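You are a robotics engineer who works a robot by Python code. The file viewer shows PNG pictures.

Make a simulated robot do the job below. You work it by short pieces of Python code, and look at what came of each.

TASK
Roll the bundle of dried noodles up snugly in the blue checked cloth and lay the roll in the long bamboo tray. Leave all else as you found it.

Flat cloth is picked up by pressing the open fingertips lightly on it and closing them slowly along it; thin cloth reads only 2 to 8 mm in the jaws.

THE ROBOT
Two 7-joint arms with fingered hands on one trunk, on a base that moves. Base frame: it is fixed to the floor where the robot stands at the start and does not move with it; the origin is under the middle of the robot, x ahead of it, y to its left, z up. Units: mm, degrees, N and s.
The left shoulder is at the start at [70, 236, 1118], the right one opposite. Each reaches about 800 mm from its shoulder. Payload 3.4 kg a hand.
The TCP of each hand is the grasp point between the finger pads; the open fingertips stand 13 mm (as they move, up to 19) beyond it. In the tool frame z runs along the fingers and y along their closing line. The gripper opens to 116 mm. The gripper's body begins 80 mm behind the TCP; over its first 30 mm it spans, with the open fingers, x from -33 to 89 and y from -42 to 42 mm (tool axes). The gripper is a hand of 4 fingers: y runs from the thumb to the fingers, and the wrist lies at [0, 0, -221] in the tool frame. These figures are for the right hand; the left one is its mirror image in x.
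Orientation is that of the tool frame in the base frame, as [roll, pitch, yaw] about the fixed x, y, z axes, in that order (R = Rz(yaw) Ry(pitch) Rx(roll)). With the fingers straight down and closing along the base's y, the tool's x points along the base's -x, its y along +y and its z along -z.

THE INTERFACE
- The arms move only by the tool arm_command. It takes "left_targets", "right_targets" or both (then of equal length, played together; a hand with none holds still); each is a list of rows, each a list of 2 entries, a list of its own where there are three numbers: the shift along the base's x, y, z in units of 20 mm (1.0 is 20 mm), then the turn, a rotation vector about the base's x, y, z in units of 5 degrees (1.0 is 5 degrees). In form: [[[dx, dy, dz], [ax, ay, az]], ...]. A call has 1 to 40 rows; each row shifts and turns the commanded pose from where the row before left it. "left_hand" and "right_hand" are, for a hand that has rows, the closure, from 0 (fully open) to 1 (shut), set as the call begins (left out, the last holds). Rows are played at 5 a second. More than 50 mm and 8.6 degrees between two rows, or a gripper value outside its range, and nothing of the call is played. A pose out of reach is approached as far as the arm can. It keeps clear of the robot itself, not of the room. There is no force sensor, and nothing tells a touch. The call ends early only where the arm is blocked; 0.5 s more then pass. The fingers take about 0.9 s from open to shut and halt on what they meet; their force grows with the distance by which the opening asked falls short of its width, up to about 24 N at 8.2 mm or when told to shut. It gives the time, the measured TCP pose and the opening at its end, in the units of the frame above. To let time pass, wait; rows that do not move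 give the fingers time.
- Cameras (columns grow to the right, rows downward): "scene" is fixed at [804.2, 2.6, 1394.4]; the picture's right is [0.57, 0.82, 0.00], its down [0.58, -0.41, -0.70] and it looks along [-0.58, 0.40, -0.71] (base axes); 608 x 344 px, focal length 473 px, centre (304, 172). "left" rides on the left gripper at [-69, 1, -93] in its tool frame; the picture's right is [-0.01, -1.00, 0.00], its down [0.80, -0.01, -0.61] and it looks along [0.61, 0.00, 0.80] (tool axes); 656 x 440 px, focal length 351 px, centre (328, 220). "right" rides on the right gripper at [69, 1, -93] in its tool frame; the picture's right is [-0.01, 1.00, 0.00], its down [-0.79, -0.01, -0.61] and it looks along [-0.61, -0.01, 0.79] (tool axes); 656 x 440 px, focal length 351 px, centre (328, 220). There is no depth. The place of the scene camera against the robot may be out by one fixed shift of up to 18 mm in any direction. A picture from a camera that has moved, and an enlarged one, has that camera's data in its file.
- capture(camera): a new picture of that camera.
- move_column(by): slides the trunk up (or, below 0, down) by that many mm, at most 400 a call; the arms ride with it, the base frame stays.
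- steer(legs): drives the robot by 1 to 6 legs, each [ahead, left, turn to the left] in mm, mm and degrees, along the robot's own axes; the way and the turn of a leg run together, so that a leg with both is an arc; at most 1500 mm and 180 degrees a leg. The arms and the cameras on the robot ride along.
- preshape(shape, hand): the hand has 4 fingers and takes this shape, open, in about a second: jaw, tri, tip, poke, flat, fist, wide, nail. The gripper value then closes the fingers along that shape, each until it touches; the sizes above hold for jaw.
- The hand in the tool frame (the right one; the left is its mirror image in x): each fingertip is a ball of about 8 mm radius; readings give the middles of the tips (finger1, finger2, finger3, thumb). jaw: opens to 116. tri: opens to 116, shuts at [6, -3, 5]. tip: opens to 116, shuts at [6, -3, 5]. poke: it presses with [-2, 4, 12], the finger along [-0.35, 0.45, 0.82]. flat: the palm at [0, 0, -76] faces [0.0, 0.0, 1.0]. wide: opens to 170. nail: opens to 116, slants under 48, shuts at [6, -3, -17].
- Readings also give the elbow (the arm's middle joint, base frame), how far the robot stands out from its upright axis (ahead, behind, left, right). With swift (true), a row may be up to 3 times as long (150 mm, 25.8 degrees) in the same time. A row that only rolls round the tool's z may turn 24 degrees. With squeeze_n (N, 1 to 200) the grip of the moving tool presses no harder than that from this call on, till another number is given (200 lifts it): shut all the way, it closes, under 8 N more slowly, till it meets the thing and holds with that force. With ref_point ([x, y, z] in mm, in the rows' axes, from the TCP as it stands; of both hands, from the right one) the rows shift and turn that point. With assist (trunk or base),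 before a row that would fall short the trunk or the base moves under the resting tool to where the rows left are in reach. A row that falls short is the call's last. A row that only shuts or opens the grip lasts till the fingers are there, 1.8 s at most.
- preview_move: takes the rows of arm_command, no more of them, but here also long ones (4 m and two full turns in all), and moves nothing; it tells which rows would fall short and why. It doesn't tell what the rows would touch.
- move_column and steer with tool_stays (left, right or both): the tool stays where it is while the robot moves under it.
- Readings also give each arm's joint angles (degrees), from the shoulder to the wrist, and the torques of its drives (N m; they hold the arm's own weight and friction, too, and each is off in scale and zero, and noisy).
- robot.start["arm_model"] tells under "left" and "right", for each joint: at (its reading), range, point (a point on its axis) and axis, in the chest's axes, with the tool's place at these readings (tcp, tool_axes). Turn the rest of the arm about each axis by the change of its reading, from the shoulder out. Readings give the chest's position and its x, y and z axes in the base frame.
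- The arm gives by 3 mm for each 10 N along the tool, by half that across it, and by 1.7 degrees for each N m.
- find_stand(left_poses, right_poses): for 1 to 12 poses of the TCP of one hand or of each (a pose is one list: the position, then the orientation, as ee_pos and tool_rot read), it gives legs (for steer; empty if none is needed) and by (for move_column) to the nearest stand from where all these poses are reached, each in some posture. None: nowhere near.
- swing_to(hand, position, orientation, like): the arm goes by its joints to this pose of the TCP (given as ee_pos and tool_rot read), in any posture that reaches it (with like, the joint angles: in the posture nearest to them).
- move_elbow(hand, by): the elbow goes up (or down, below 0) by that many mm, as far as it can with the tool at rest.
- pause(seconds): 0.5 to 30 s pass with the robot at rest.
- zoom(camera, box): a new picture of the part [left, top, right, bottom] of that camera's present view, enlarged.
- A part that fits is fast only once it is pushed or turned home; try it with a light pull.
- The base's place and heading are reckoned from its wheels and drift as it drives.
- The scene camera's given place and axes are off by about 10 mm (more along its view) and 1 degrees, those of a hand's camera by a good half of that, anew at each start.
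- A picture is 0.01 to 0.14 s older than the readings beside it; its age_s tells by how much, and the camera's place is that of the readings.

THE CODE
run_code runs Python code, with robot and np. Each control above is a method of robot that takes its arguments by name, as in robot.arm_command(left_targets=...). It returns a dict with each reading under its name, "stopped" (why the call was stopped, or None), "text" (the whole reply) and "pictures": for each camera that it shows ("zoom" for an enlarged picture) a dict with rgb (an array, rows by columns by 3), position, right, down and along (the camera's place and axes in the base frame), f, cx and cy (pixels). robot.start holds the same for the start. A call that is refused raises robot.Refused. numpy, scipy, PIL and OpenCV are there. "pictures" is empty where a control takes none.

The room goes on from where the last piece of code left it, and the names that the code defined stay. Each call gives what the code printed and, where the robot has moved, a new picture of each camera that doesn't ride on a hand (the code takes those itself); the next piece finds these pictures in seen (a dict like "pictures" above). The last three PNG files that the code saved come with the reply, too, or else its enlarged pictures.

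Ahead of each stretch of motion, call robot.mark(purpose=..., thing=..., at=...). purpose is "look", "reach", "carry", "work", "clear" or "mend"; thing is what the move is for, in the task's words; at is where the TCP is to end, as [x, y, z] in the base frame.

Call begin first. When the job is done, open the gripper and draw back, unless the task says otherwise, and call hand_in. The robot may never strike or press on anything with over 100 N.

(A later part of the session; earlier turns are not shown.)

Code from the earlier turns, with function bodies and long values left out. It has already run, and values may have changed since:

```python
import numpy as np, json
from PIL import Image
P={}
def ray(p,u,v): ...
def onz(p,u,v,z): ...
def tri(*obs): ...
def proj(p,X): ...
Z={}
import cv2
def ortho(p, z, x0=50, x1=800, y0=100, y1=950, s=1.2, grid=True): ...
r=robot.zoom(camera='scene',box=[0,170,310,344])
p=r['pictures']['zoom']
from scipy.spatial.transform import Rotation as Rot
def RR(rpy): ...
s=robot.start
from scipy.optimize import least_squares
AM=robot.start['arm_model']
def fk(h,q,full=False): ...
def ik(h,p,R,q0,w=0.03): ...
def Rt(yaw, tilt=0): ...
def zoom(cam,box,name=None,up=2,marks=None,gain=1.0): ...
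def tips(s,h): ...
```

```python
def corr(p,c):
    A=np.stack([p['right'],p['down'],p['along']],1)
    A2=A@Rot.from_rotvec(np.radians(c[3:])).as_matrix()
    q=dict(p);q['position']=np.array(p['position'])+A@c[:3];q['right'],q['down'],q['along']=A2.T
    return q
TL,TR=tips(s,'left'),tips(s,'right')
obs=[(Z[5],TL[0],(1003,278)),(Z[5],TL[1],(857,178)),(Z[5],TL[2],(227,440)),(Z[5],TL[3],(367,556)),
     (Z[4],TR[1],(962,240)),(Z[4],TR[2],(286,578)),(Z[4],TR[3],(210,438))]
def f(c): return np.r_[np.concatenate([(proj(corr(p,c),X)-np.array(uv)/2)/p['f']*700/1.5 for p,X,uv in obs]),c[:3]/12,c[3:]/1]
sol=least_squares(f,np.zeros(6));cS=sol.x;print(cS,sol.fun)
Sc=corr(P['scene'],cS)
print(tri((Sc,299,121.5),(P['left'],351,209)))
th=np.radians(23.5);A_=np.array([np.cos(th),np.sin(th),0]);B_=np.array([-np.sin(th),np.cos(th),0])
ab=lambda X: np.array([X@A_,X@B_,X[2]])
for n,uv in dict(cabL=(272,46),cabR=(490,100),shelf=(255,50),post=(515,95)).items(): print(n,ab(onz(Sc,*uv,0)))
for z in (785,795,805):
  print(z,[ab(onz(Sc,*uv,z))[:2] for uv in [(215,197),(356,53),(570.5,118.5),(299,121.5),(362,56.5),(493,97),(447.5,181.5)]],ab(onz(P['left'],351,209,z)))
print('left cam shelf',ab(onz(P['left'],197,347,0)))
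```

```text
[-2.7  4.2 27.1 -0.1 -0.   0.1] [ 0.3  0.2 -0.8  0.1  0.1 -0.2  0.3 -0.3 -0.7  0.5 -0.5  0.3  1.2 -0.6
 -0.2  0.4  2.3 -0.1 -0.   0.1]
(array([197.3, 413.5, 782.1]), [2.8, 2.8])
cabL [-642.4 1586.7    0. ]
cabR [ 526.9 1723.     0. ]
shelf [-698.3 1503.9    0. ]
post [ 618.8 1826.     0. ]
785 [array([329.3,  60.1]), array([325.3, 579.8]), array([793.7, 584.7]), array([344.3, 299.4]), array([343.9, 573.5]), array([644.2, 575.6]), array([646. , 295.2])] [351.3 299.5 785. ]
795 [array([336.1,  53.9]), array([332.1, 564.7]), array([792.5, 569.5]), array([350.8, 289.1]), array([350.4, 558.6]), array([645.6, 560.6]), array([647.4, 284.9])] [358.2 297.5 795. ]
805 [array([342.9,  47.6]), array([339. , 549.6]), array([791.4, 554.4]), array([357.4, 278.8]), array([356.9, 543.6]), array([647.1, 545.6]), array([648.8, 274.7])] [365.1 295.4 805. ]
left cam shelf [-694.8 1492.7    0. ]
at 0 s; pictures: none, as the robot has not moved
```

```python
for ra,rb in [(60,420)]:
  for ch in [1118,1170,1230]:
    print('stand',ra,rb,ch)
    for h,yaw,b in [('left',-90,516),('right',90,356)]:
        q=np.array([60,20,80,90,-60,-90,-60.]) if h=='left' else np.array(AM[h]['at'])
        for a,z,tilt in [(480,900,0),(370,795,0),(480,812,-30),(490,812,30),(540,812,30),(600,830,0),(740,820,-20),(740,820,-15)]:
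            q,e=ik(h,np.array([a-ra,b-rb,z-ch]),Rt(yaw,tilt),q)
            print(' ',h,a,tilt,q.round(),round(e,1))
    q,e=ik('right',np.array([602-ra,150-rb,810-ch]),Rt(0),np.array(AM['right']['at']));print('  pick',q.round(),round(e,1))
print(fk('left',AM['left']['at'],True)[2])
```

```text
stand 60 420 1118
  left 480 0 [ 114.  -23.  147.   58. -133.  -86.  -15.] 163.5
  left 370 0 [122. -23. 147. 130. -90. -61. -92.] 194.3
  left 480 -30 [ 119.  -23.  147.  126.  -59.  -67. -114.] 193.8
  left 490 30 [  89.  -23.  147.   30. -140. -100.    5.] 56.4
  left 540 30 [  91.  -23.  147.   30. -140.  -98.    5.] 16.5
  left 600 0 [  96.  -23.  147.   30. -142.  -78.    5.] 63.3
  left 740 -20 [  94.  -23.  147.   30. -145.  -51.    7.] 9.6
  left 740 -15 [  87.  -23.  123.   20. -123.  -62.    6.] 0.1
  right 480 0 [  85.   30.  -85.  106.   87.  -94. -104.] 0.0
  right 370 0 [ 78.  34. -99. 126.  72. -83. -86.] 0.0
  right 480 -30 [  80.   32. -104.  125.   42.  -83.  -80.] 0.0
  right 490 30 [  79.   15.  -95.   65.  107.  -98. -129.] 0.0
  right 540 30 [  82.    2. -101.   39.  111. -101. -143.] 0.0
  right 600 0 [  88.   16. -100.   69.   92.  -80. -127.] 0.0
  right 740 -20 [  83.   -2.  -98.   31.   81.  -63. -143.] 0.0
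  right 740 -15 [  81.  -11.  -93.   12.   83.  -67. -155.] 6.6
  pick [ 67.  44. -70.  79.  73. -90. -58.] 0.0
stand 60 420 1170
  left 480 0 [ 105.  -23.  147.   54. -132.  -80.  -13.] 160.5
  left 370 0 [107. -23. 147. 116. -86. -60. -86.] 191.7
  left 480 -30 [ 105.  -23.  147.  115.  -52.  -65. -113.] 190.4
  left 490 30 [  83.  -23.  147.   30. -140.  -94.    5.] 43.8
  left 540 30 [  86.  -23.  147.   30. -141.  -92.    5.] 5.4
  left 600 0 [  90.  -23.  147.   30. -142.  -71.    5.] 55.5
  left 740 -20 [  88.  -23.  147.   30. -146.  -44.    7.] 0.4
  left 740 -15 [  80.  -18.  131.   11. -135.  -57.   11.] 6.9
  right 480 0 [  78.   30.  -86.  105.   80.  -91. -105.] 0.0
  right 370 0 [ 68.  33. -99. 121.  63. -82. -89.] 0.0
  right 480 -30 [  69.   32. -103.  120.   32.  -82.  -83.] 0.0
  right 490 30 [  71.   12.  -90.   59.   98.  -97. -132.] 0.0
  right 540 30 [  74.   -4.  -96.   25.  102. -100. -150.] 0.0
  right 600 0 [  79.   15.  -96.   65.   84.  -78. -128.] 0.0
  right 740 -20 [  75.  -11.  -94.   12.   78.  -58. -152.] 1.6
  right 740 -15 [  76.  -11.  -91.   11.   79.  -62. -155.] 14.7
  pick [ 61.  41. -69.  74.  69. -85. -60.] 0.0
stand 60 420 1230
  left 480 0 [  93.  -23.  147.   42. -136.  -75.   -4.] 150.9
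  left 370 0 [ 91. -23. 147.  95. -87. -54. -72.] 181.4
  left 480 -30 [  91.  -23.  147.   99.  -44.  -58. -112.] 180.3
  left 490 30 [  78.  -23.  147.   30. -141.  -86.    5.] 25.0
  left 540 30 [  70.  -18.  127.   11. -124.  -93.    9.] 5.5
  left 600 0 [  70.  -16.  102.    2. -107.  -75.   15.] 44.3
  left 740 -20 [  70.  -19.   99.   11. -106.  -48.   11.] 8.8
  left 740 -15 [  71.  -19.  100.   11. -105.  -52.    9.] 21.4
  right 480 0 [  70.   29.  -87.  102.   72.  -87. -107.] 0.0
  right 370 0 [ 57.  32. -99. 113.  53. -79. -93.] 0.0
  right 480 -30 [  56.   31. -100.  111.   22.  -78.  -86.] 0.0
  right 490 30 [  62.    6.  -84.   47.   87.  -96. -139.] 0.0
  right 540 30 [  66.  -11.  -83.   11.   85.  -95. -157.] 12.9
  right 600 0 [  68.   11.  -88.   57.   73.  -77. -132.] 0.0
  right 740 -20 [  68.  -11.  -84.   11.   65.  -52. -152.] 16.8
  right 740 -15 [  69.  -10.  -82.   11.   67.  -56. -154.] 29.1
  pick [ 55.  36. -68.  66.  65. -79. -63.] 0.0
[array([ 67.7, 167.2,   0.5]), array([ 67.7, 234.1,   0.7]), array([ 50.9, 309.5, -27. ]), array([ 37.8, 494.2, -83.3]), array([131.3, 492.4, -44.5]), array([307.6, 432.4,  44.4]), array([307.8, 432.5, -10.6])]
at 0 s; pictures: none, as the robot has not moved
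```

```python
def show(r,keys=('stopped','clock','left_ee_pos','left_tool_rot','left_opening','right_ee_pos','right_tool_rot','right_opening','robot x, y, heading')):
    for k in keys: print(k,r.get(k))
robot.mark(purpose='reach',thing='bundle of dried noodles',at=[490,375,900])
r=robot.steer(legs=[[-62,328,23.5],[45,85,0]])
print(r['text']); last=r
x,y,hd=r['robot x, y, heading'];print(ab(np.array([x,y,0])))
for c in ['left','right']:
    p=robot.capture(camera=c)['pictures'][c];P[c+'1']=p
    Image.fromarray(p['rgb']).resize((1312,880),Image.LANCZOS).save(c+'.png')
```

```text
clock: 3.5
left_ee_pos: [-21.0, 929.8, 937.0]
left_tool_rot: [-179.8, -0.2, -155.1]
left_opening: 115.7
left_shape: jaw
left_fingertips: [[-18.6, 66.8, 5.2], [19.9, 65.7, 5.5], [19.0, -66.0, 4.9], [-18.6, -65.7, 4.6]]
left_joint angles: [-31.2, 66.8, 51.0, 125.8, 83.2, -115.4, 108.7]
left_joint torques: [4.13, 8.16, 5.39, 0.57, 0.12, 0.11, 0.14]
left_elbow: [-292.8, 866.7, 1035.0]
right_ee_pos: [244.6, 638.0, 945.1]
right_tool_rot: [-179.8, -0.3, -155.1]
right_opening: 115.8
right_shape: jaw
right_fingertips: [[18.3, 65.9, 5.1], [-19.3, 65.7, 5.2], [-18.7, -66.7, 4.8], [18.2, -66.3, 4.5]]
right_joint angles: [72.3, -1.2, -61.5, 84.1, 67.2, -115.3, -14.4]
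right_joint torques: [11.43, -0.94, 5.52, 0.99, 0.19, -0.1, 0.01]
right_elbow: [267.3, 356.0, 1046.8]
trunk travel left (down, up): [-625.0, 315.0]
robot x, y, heading: [-123.7, 399.6, 24.8]
stands out: [475.0, 263.0, 566.0, 295.0]
chest position: [-119.7, 404.0, 1117.9]
chest axes: [[0.9074, 0.4203, -0.0028], [-0.4203, 0.9074, -0.0032], [0.0012, 0.0041, 1.0]]
[ 45.9 415.8   0. ]
at 4 s; pictures: scene, left.png, right.png
```

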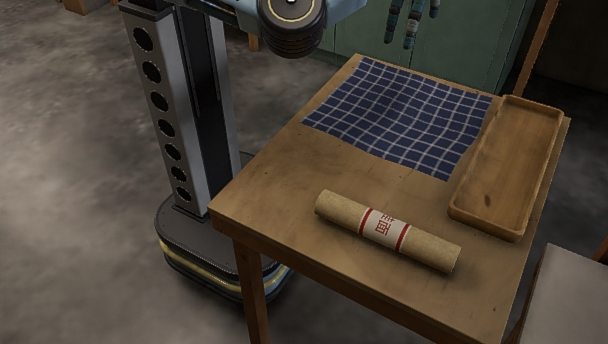

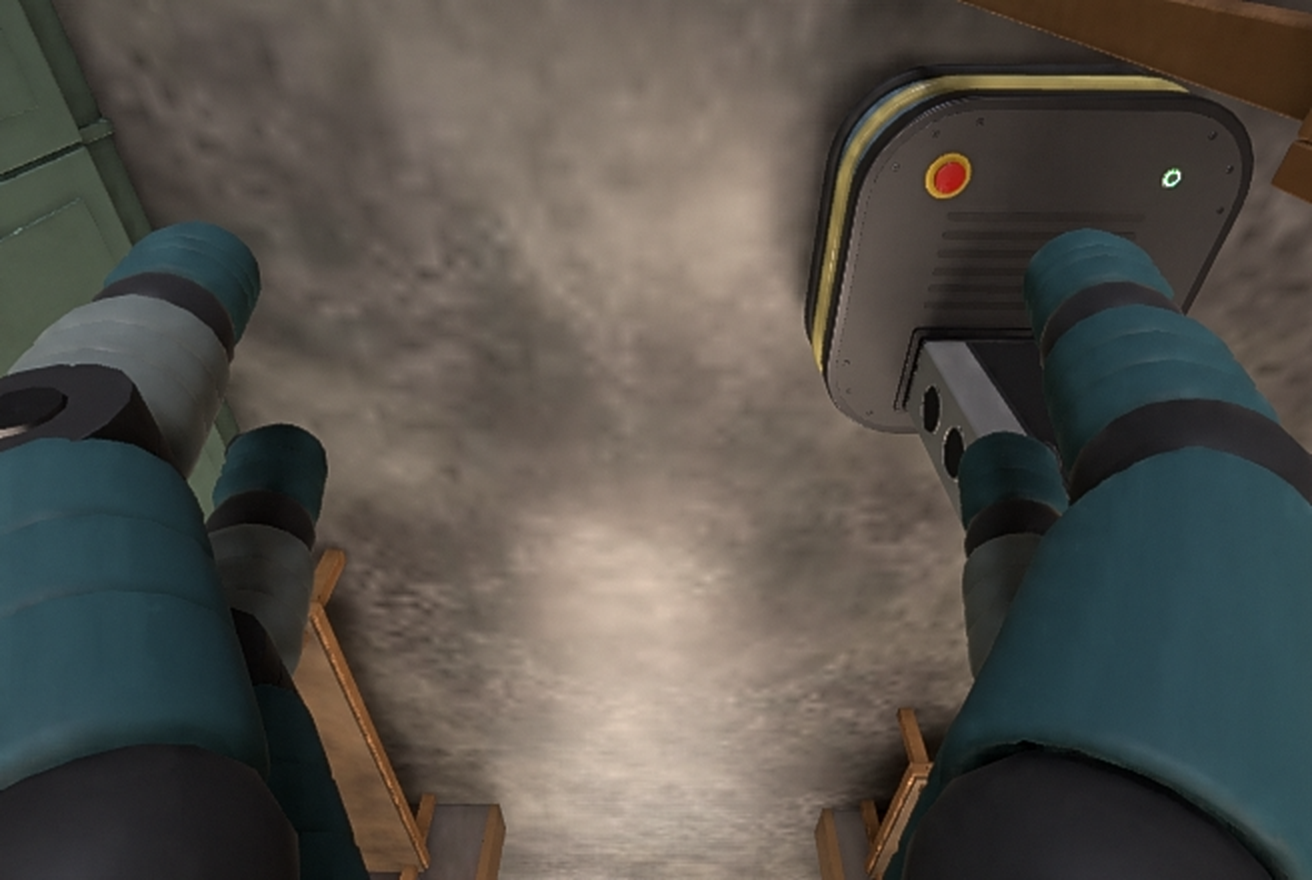

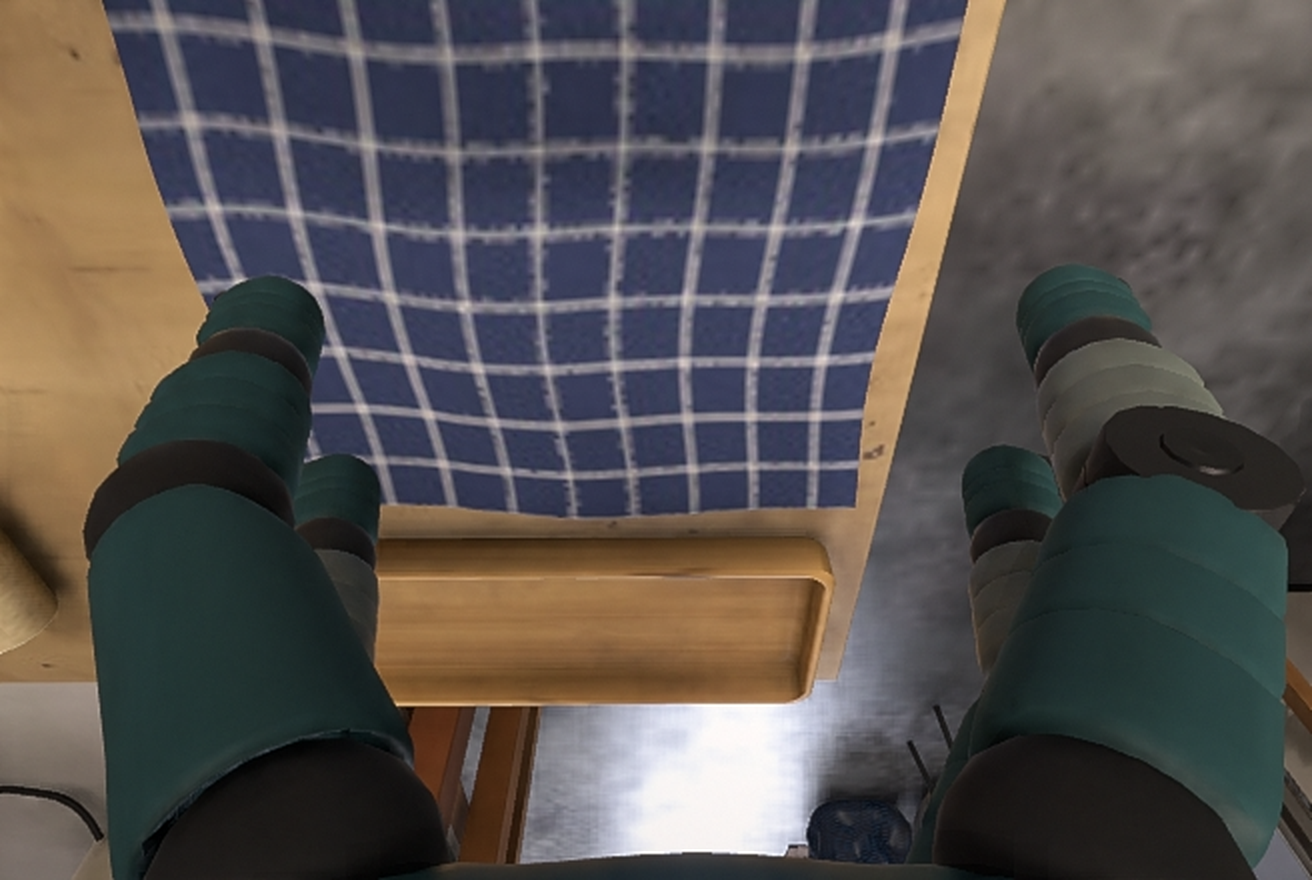

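```python
def W(a,b,z): return a*A_+b*B_+np.array([0,0,z])
def orthoT(p,z,a0=300,a1=850,b0=20,b1=650,s=1.8,gain=1.0):
    H=int((a1-a0)*s);Wd=int((b1-b0)*s)
    bs=b1-np.arange(Wd)/s; as_=a1-np.arange(H)/s
    Bb,Aa=np.meshgrid(bs,as_)
    D=Aa[...,None]*A_+Bb[...,None]*B_+np.array([0,0,z])-p['position']
    zz=D@p['along']
    u=p['cx']+p['f']*(D@p['right'])/zz; v=p['cy']+p['f']*(D@p['down'])/zz
    u[zz<=0]=-10
    im=cv2.remap(np.clip(p['rgb']*gain,0,255).astype('u1'),(u-.5).astype('f4'),(v-.5).astype('f4'),cv2.INTER_CUBIC)
    ov=im.copy()
    for x in range(int(np.ceil(a0/50)*50),int(a1),50):
        r=int((a1-x)*s);cv2.line(ov,(0,r),(Wd,r),(0,255,0),1);cv2.putText(im,str(x),(4,r-2),0,.45,(255,255,0),1);cv2.putText(ov,str(x),(4,r-2),0,.45,(255,255,0),1)
    for y in range(int(np.ceil(b0/50)*50),int(b1),50):
        c=int((b1-y)*s);cv2.line(ov,(c,0),(c,H),(0,255,0),1);cv2.putText(im,str(y),(c+2,14),0,.45,(255,255,0),1);cv2.putText(ov,str(y),(c+2,14),0,.45,(255,255,0),1)
    return (im*.6+ov*.4).astype('u1')
def save(im,n): Image.fromarray(im).save(n)
Z[7]=zoom('scene',[290,40,590,210],'z1.png',gain=1.5)
save(orthoT(corr(Z[7],cS),783,gain=1.4),'o1.png')
save(orthoT(P['right1'],783),'o2.png')
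```

```text
at 4 s; pictures: z1.png, o1.png, o2.png
```

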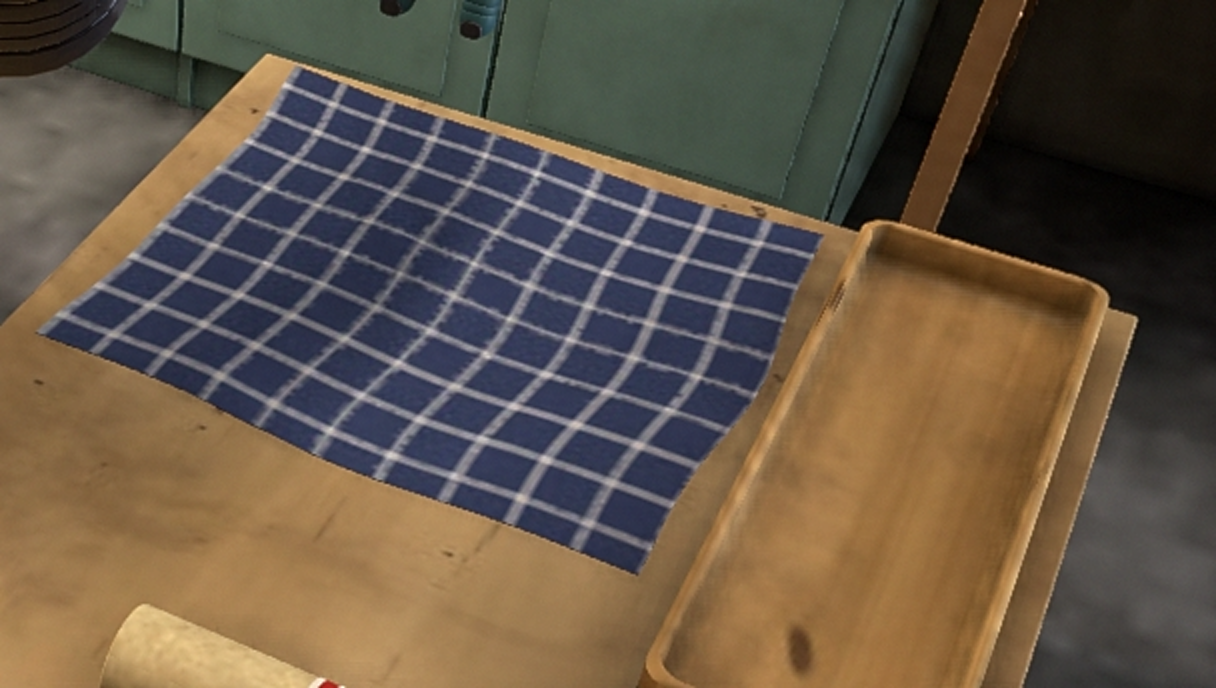

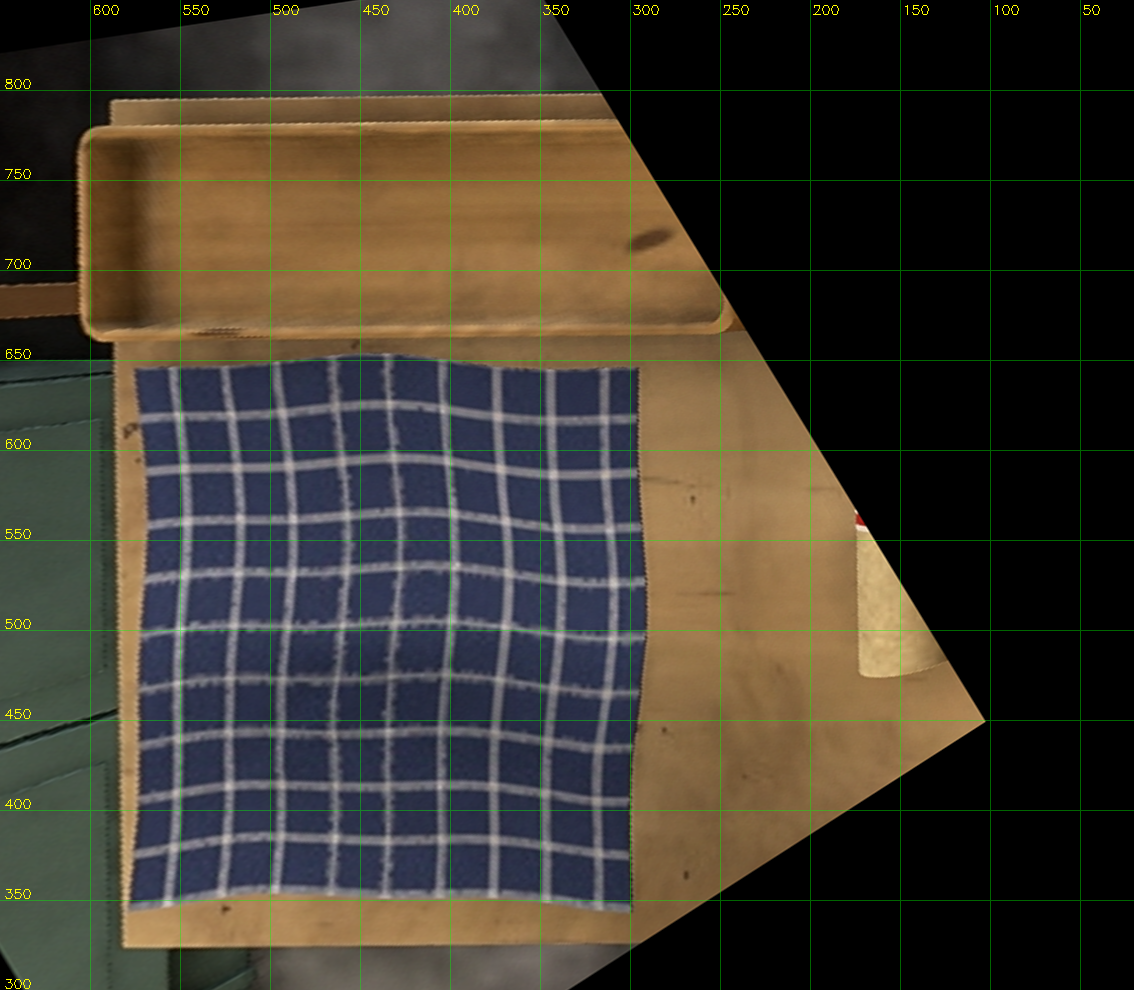

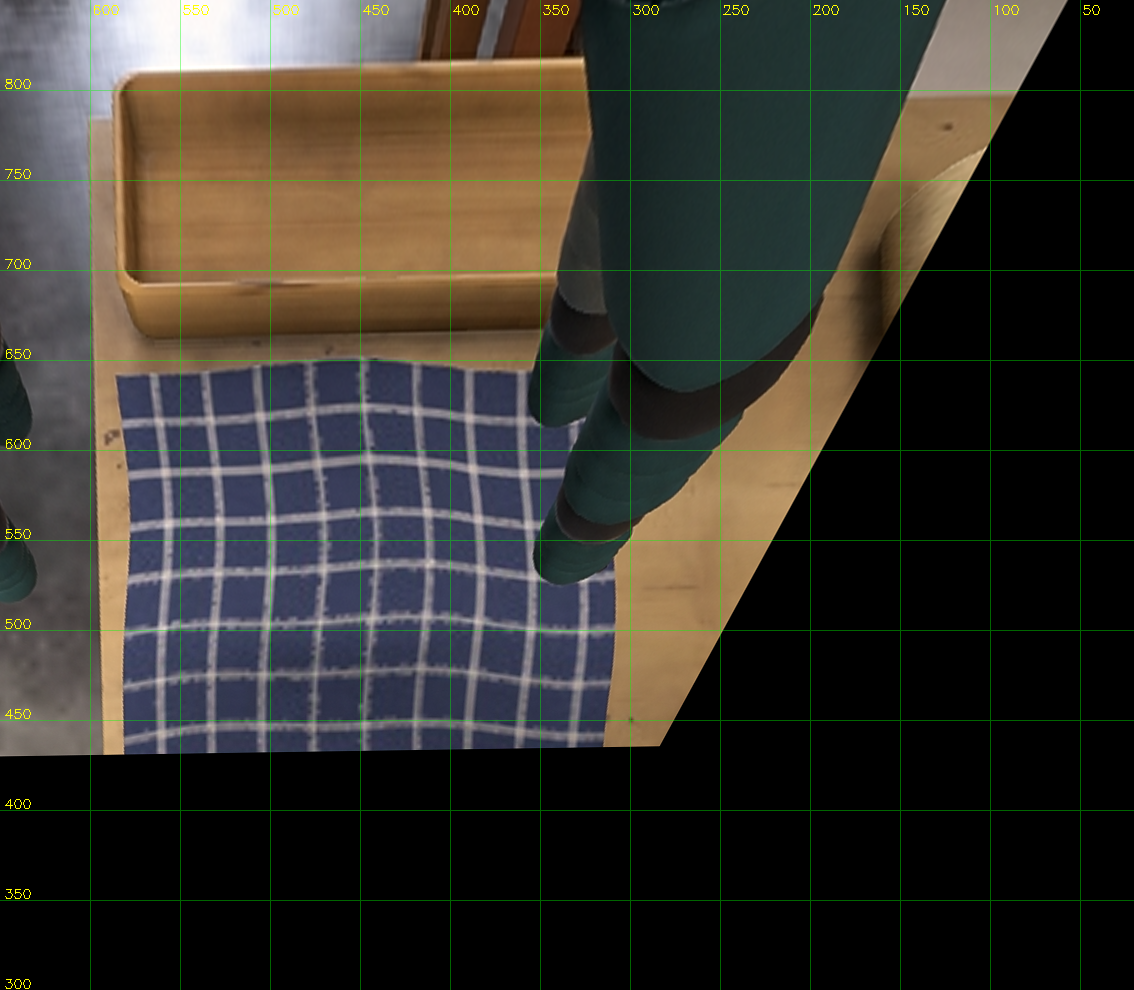

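```python
z1=corr(Z[1],cS)
for zc in (800,804):
    e1=onz(z1,134,110.5,zc);e2=onz(z1,493,266.5,zc);print(ab(e1),ab(e2),np.linalg.norm(e2-e1))
for e,(p1,p2) in [(e1,((148,78),(120,143))),(e2,((506,231),(480,302)))]:
    d1=ray(z1,*p1)[1];d2=ray(z1,*p2)[1];print('dia',np.arccos(d1@d2)*np.linalg.norm(e-z1['position']))
def TF(): return np.stack([A_,B_,[0,0,1]],1)
def pose(a,b,z,yaw=0,tilt=0): return (W(a,b,z),TF()@Rt(yaw,tilt))
CMD={h:(np.array(last[h+'_ee_pos']),RR(last[h+'_tool_rot'])) for h in('left','right')}
def interp(p0,p1,n,ease=False):
    rv=Rot.from_matrix(p1[1]@p0[1].T).as_rotvec();out=[]
    for i in range(1,n+1):
        t=i/n
        if ease: t=0.5*t+0.5*(3*t*t-2*t**3)
        out.append((p0[0]+(p1[0]-p0[0])*t,Rot.from_rotvec(rv*t).as_matrix()@p0[1]))
    return out
def rows(h,path):
    p=CMD[h];out=[]
    for q in path:
        out.append([((q[0]-p[0])/20).tolist(),(np.degrees(Rot.from_matrix(q[1]@p[1].T).as_rotvec())/5).tolist()]);p=q
    return out
LOG=[]
def state(r):
    for h in('left','right'):
        p=np.array(r[h+'_ee_pos']);R=RR(r[h+'_tool_rot'])
        print(h,'abz',ab(p),'err',ab(p-CMD[h][0]),'rot err',ab(np.degrees(Rot.from_matrix(R@CMD[h][1].T).as_rotvec())),'open',r[h+'_opening'],'q',np.round(r[h+'_joint angles']))
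    print('stopped',r['stopped'],'clock',r['clock'],'chest z',r['chest position'][2])
def go(left=None,right=None,preview=False,quiet=False,**kw):
    global last
    a={}
    if left is not None:a['left_targets']=rows('left',left)
    if right is not None:a['right_targets']=rows('right',right)
    if preview:
        r=robot.preview_move(**a);print(r['text']);return r
    r=robot.arm_command(**a,**kw);last=r
    if left is not None:CMD['left']=left[-1]
    if right is not None:CMD['right']=right[-1]
    LOG.append((dict(CMD),r))
    if not quiet or r['stopped']: state(r)
    if r['stopped']: print(r['text'])
    return r
pl=interp(CMD['left'],pose(400,600,900,-90),16)
pr=interp(CMD['right'],pose(595,160,915,0),16)
go(pl,pr,preview=True)
go(pl+interp(pl[-1],pose(375,520,795,-90),4),interp(CMD['right'],pose(375,360,795,90),20),preview=True);
```

```text
[490.4 131.1 800. ] [712.3 135.9 800. ] 221.98799644212198
[492.  128.1 804. ] [712.4 132.8 804. ] 220.43600651881604
dia 42.447433394395624
dia 40.58861242242215
every row is in reach
left fingertips at the last pose, as now bent (base frame): [[195.0, 714.0, 897.0], [180.0, 749.0, 897.0], [59.0, 696.0, 897.0], [74.0, 662.0, 897.0]]
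right fingertips at the last pose, as now bent (base frame): [[437.0, 433.0, 910.0], [472.0, 448.0, 910.0], [525.0, 327.0, 910.0], [490.0, 312.0, 910.0]]
left hand would fall short: row 20 (row 20: joint 1, 2 at its end (1 is at the shoulder); short by 25.0 mm and 0.0 degrees; another posture of the arm reaches the last pose; with assist the robot looks for a place from which the rows are in reach)
left fingertips at the last pose, as now bent (base frame): [[204.0, 631.0, 793.0], [189.0, 666.0, 792.0], [68.0, 613.0, 792.0], [83.0, 578.0, 792.0]]
right fingertips at the last pose, as now bent (base frame): [[147.0, 433.0, 791.0], [132.0, 468.0, 791.0], [253.0, 520.0, 791.0], [268.0, 486.0, 791.0]]
at 4 s; pictures: scene
```

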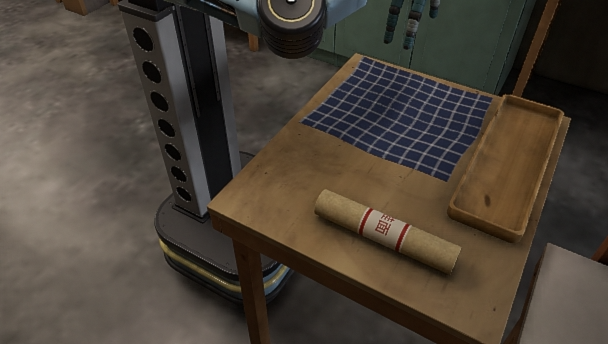

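```python
def cap(c,key=None,name=None,gain=1.0):
    p=robot.capture(camera=c)['pictures'][c]
    p['state']=last
    if key:P[key]=p
    if name: save(cv2.resize(np.clip(p['rgb']*gain,0,255).astype('u1'),None,fx=2,fy=2,interpolation=cv2.INTER_CUBIC),name)
    return p
def mark(purpose,thing,p): robot.mark(purpose=purpose,thing=thing,at=[float(v) for v in p[0]])
tg=pose(600,146,900,1.2)
mark('reach','bundle of dried noodles',pose(600,146,805))
go(right=interp(CMD['right'],tg,12,True),right_hand=0.3)
print(last['right_fingertips'])
cap('right','right2','right.png')
save(orthoT(P['right2'],780,a0=400,a1=850,b0=0,b1=400,s=2.2),'o2.png')
Z[8]=zoom('scene',[250,120,600,344],'z1.png',gain=1.5,marks=tips(last,'right'));Z[8]['state']=last
```

```text
left abz [349.7 858.7 938.8] err [-1.8 -2.4  1.8] rot err [ 0.1 -0.1 -0.1] open 115.7 q [ -31.   67.   51.  126.   83. -116.  109.]
right abz [597.8 143.3 900.7] err [-2.2 -2.7  0.7] rot err [ 0.  -0.5 -0.3] open 80.6 q [ 79.  49. -73.  83.  81. -97. -57.]
stopped None clock 7.2 chest z 1116.5
[[19.1, 47.5, 5.2], [-19.5, 48.2, 4.8], [-19.6, -47.7, 4.8], [19.1, -48.8, 3.8]]
at 7 s; pictures: scene, right.png, o2.png, z1.png
```

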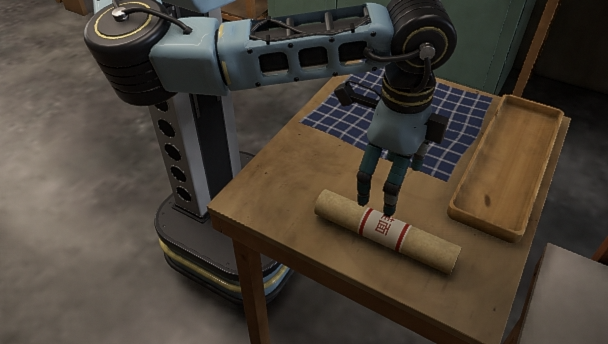

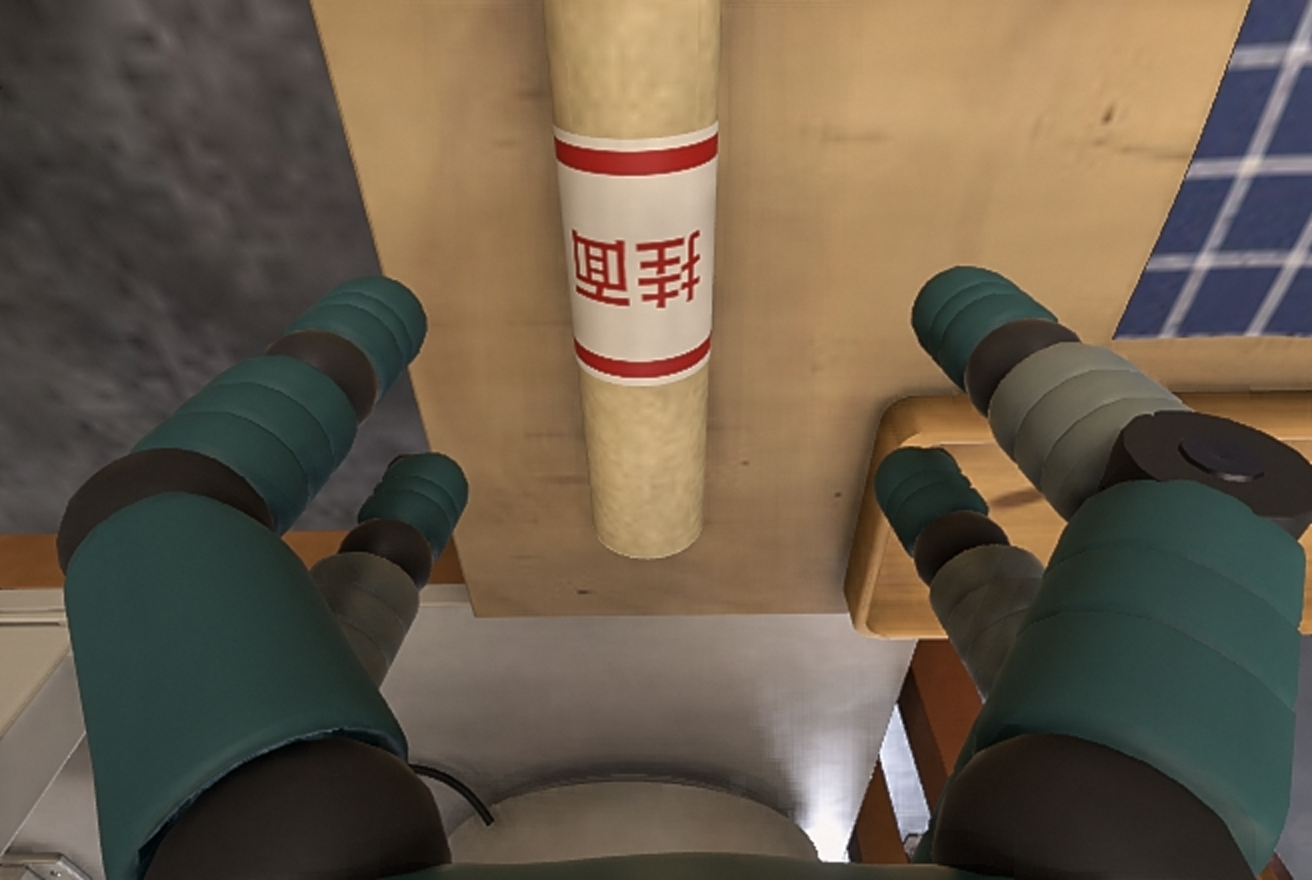

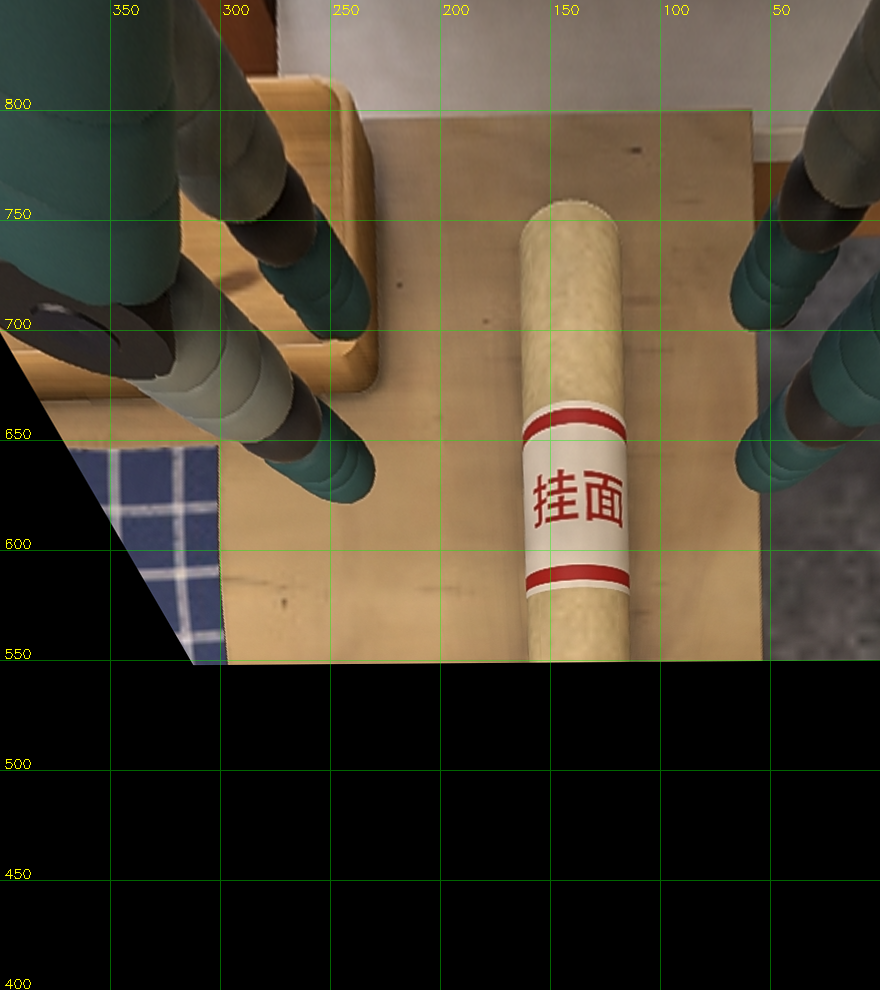

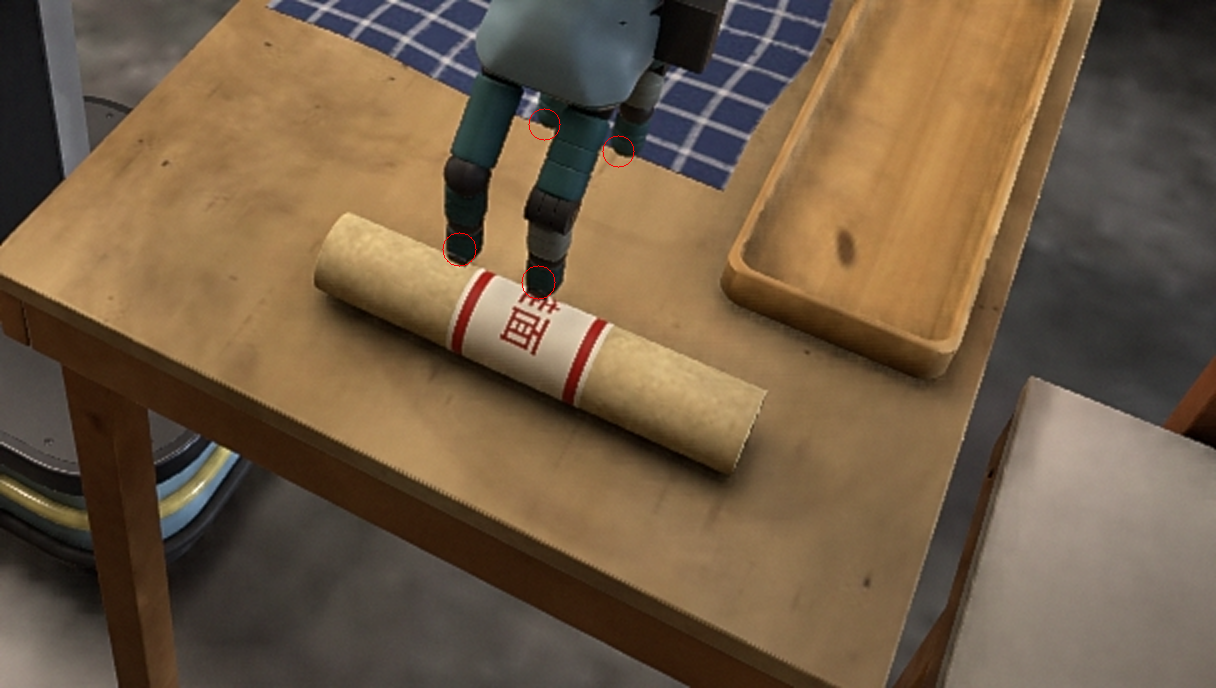

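```python
def drift(p,d):
    R=Rot.from_euler('z',d[2],degrees=True).as_matrix();q=dict(p)
    q['position']=R@p['position']+np.array([d[0],d[1],0])
    for k in('right','down','along'):q[k]=R@p[k]
    return q
V={'L0':(P['left'],'L',True),'R1':(P['right1'],'R',False),'R2':(P['right2'],'R',False),'S7':(Z[7],'S',False),'S8':(Z[8],'S',False)}
F={'A':[('L0',650,193),('R1',75,52),('S7',203,428)],
'B':[('L0',754,362),('S7',39,382),('S8',267,44)],
'C':[('R2',1108,115),('S7',447,554)],
'D':[('R2',584,592),('R1',46,665),('S8',867,581)],
'E':[('R2',838,494),('S8',807,352)],
'TFL':[('R1',838,679),('S7',1137,317)],
'cFL':[('R1',855,507),('S7',823,237)],
'cFR':[('R2',1113,338),('S7',640,575),('S8',723,190)],
'cNR':[('L0',702,418),('S7',37,333)],
'K':[('R1',874,452),('S7',759,211)],
'F':[('R1',614,524),('S7',778,378)]}
s2=last; T2=tips(s2,'right'); s1tips=None
st1={'right_ee_pos':[244.6,638.0,945.1],'right_tool_rot':[-179.8,-0.3,-155.1],'right_fingertips':s['right_fingertips']}
T1=tips(st1,'right')
# known points: (picture, camera, before drive, point, uv at 2x, sigma mm)
K=[(p,'S',True,X,uv,1.5) for p,X,uv in obs]
K+=[(Z[8],'S',False,T2[1],(629,140),1.5),(Z[8],'S',False,T2[2],(543,279),1.5),(Z[8],'S',False,T2[3],(462,246),1.5)]
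K+=[(P['right1'],'R',False,X,uv,1.2) for X,uv in zip(T1,[(1075,318),(1006,487),(337,497),(265,330)])]
K+=[(P['right2'],'R',False,X,uv,1.2) for X,uv in zip(T2,[(965,319),(917,489),(425,494),(374,329)])]
K+=[(P['left'],'L',True,X,uv,1.2) for X,uv in zip(TL,[(200,277),(283,467),(1003,475),(1080,285)])]
def unpack(x): return dict(S=x[0:6],R=x[6:12],L=x[12:18]),x[18:21],x[21]
def cam(p,c,pre,C,d):
    q=corr(p,C[c])
    if pre and c!='S': q=drift(q,d)
    return q
def ba(x0,verbose=True):
    def f(x):
        C,d,zt=unpack(x);res=[]
        cs={k:cam(*v,C,d) for k,v in V.items()}
        for n,o in F.items():
            z=zt+(1.5 if n[0]=='c' else 0)
            pts=np.array([onz(cs[k],u/2,v/2,z) for k,u,v in o]);res.append(((pts-pts.mean(0))[:,:2]/0.8).ravel())
        Rd=Rot.from_euler('z',d[2],degrees=True).as_matrix()
        for p,c,pre,X,uv,sg in K:
            q=cam(p,c,pre,C,d)
            if pre: X=Rd@X+np.array([d[0],d[1],0])
            res.append((proj(q,X)-np.array(uv)/2)/q['f']*((X-q['position'])@q['along'])/sg)
        res+= [C['S']/[14,14,20,1,1,1],C['R']/[4,4,5,.5,.5,.5],C['L']/[4,4,5,.5,.5,.5],d/[8,8,.8]]
        return np.concatenate(res)
    so=least_squares(f,x0,loss='soft_l1');cov=np.linalg.inv(so.jac.T@so.jac)
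    C,d,zt=unpack(so.x)
    if verbose: print(C,d,zt,'sd z',np.sqrt(cov[21,21]),'rms',np.sqrt((so.fun**2).mean()),np.abs(so.fun).max())
    return so.x
xb=ba(np.r_[cS,np.zeros(15),780.]);C,dr,ZT=unpack(xb)
for n,o in F.items(): print(n,[ab(onz(cam(*V[k],C,dr),u/2,v/2,ZT))[:2] for k,u,v in o])
r2=corr(P['right2'],C['R']);z1=corr(Z[1],C['S'])
for zc in (ZT+21,):
    print('ends',ab(onz(z1,134,110.5,zc)),ab(onz(z1,493,266.5,zc)))
    for (u1,v1),(u2,v2) in [((546,10),(720,10)),((594,510),(703,510))]:
        X=onz(r2,(u1+u2)/4,v1/2,zc);print(ab(X),(u2-u1)/2/r2['f']*((X-r2['position'])@r2['along']))
    print('band',ab(onz(r2,636/2,138/2,ZT+42)),ab(onz(r2,644/2,386/2,ZT+42)))
```

```text
{'S': array([ 2.5,  5.4, 29.2,  0.1, -0. , -0.1]), 'R': array([-2.8,  1.4, -8. ,  0.1,  0.1,  0.4]), 'L': array([ 2.3,  2.8,  1.8, -0.3, -0.5, -0.4])} [3.2 3.8 0.3] 778.8819466863499 sd z 1.2208707140265305 rms 0.5683698427963042 1.605864300162668
A [array([445.4, 289.5]), array([446.1, 290.8]), array([446., 290.])]
B [array([363.9, 277. ]), array([364.6, 277.7]), array([363.9, 277.6])]
C [array([574.4, 274.2]), array([574.1, 274.3])]
D [array([786.5, 107.4]), array([785.6, 107.6]), array([785.4, 108.5])]
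E [array([723.9, 218.7]), array([723.5, 219.5])]
TFL [array([796. , 603.5]), array([796.9, 602.8])]
cFL [array([648.1, 587.5]), array([647.1, 586.9])]
cFR [array([648.9, 305.5]), array([649.1, 306. ]), array([648.4, 306.2])]
cNR [array([345.1, 307.2]), array([344.4, 308. ])]
K [array([612.5, 590.2]), array([612.2, 591.9])]
F [array([661.2, 464.5]), array([660.7, 464.5])]
ends [494.  135.6 799.9] [715.6 141.1 799.9]
[545.8 135.5 799.9] 42.572655650453044
[713.2 138.6 799.9] 42.53238282961268
band [570.1 136.3 820.9] [641.7 137.6 820.9]
at 7 s; pictures: none, as the robot has not moved
```

```python
def sync(hs=('left','right')):
    for h in hs: CMD[h]=(np.array(last[h+'_ee_pos']),RR(last[h+'_tool_rot']))
sync()
tg=pose(605,137.5,804,1.2)
mark('reach','bundle of dried noodles',tg)
go(right=interp(CMD['right'],tg,6,True))
go(right=[CMD['right']]*2,right_hand=1.0,squeeze_n=12)
print(last['right_fingertips'],last['right_joint torques'])
cap('right','right3','right.png');
```

```text
left abz [349.8 858.6 938.8] err [ 0.1 -0.   0. ] rot err [-0.   0.   0.1] open 115.7 q [ -31.   67.   51.  126.   83. -116.  109.]
right abz [606.1 136.2 804.7] err [ 1.1 -1.3  0.7] rot err [0.1 0.3 0.2] open 80.6 q [ 70.  46. -75.  76.  77. -87. -61.]
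stopped None clock 9.0 chest z 1116.5
left abz [349.8 858.6 938.9] err [ 0.1 -0.   0.1] rot err [0. 0. 0.] open 115.7 q [ -31.   67.   51.  126.   83. -116.  109.]
right abz [606.2 136.2 804.4] err [ 1.2 -1.3  0.4] rot err [0.1 0.2 0.2] open 40.5 q [ 70.  46. -75.  76.  77. -87. -61.]
stopped None clock 11.5 chest z 1116.5
[[18.4, 26.5, 3.9], [-19.1, 26.3, 4.8], [-19.1, -27.4, 5.3], [18.9, -27.8, 3.4]] [12.94, 2.43, 6.54, 0.14, 0.09, -0.02, -0.03]
at 12 s; pictures: scene, right.png
```

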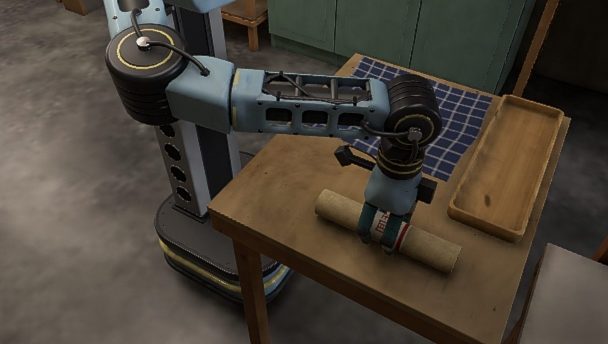

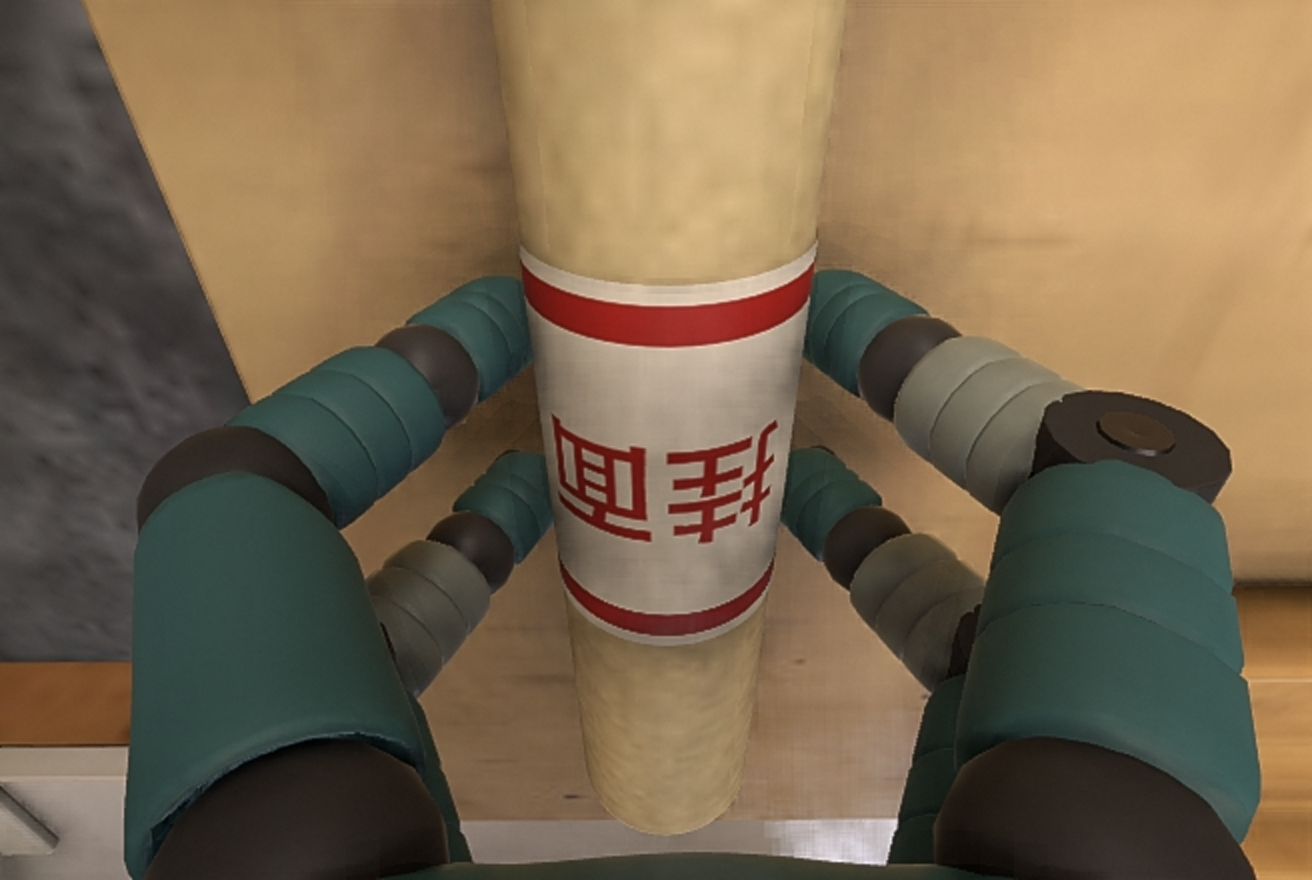

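```python
from scipy.interpolate import PchipInterpolator
def curve(keys,ns):
    # keys: (a,b,z,yaw,tilt), first is the start; ns: rows between keys
    t=np.r_[0,np.cumsum(ns)];f=PchipInterpolator(t,np.array(keys,float))
    return [pose(*f(i)) for i in range(1,t[-1]+1)]
path=curve([(605,137.5,804,1.2,0),(598,145,852,2,0),(535,285,872,45,0),(476,436,850,87,0),(473,446,825,90.3,0)],[4,7,7,3])
go(right=path,preview=True)
mark('carry','bundle of dried noodles',pose(473,446,805))
go(right=path)
print(last['right_fingertips'],last['right_joint torques'])
cap('right','right4','right.png')
Z[9]=zoom('scene',[270,20,590,220],'z1.png',gain=1.5,marks=tips(last,'right'));Z[9]['state']=last
save(orthoT(corr(P['right4'],C['R']),ZT+1.5,a0=300,a1=700,b0=250,b1=650,s=2.2),'o2.png')
```

```text
every row is in reach
right fingertips at the last pose, as now bent (base frame): [[239.0, 570.0, 821.0], [225.0, 605.0, 820.0], [274.0, 627.0, 820.0], [290.0, 592.0, 821.0]]
left abz [350.1 859.4 937.5] err [ 0.4  0.7 -1.3] rot err [0. 0. 0.] open 115.7 q [ -31.   67.   51.  126.   83. -115.  109.]
right abz [472.9 447.3 824.9] err [-0.1  1.3 -0.1] rot err [-0.5  0.2  0.1] open 40.5 q [  75.   13.  -86.   92.   75.  -92. -101.]
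stopped None clock 16.3 chest z 1119.0
[[18.4, 26.5, 3.9], [-19.1, 26.3, 4.8], [-19.1, -27.4, 5.3], [18.9, -27.8, 3.4]] [12.27, -0.84, 7.17, 0.66, 0.0, 0.07, -0.06]
at 16 s; pictures: scene, right.png, z1.png, o2.png
```

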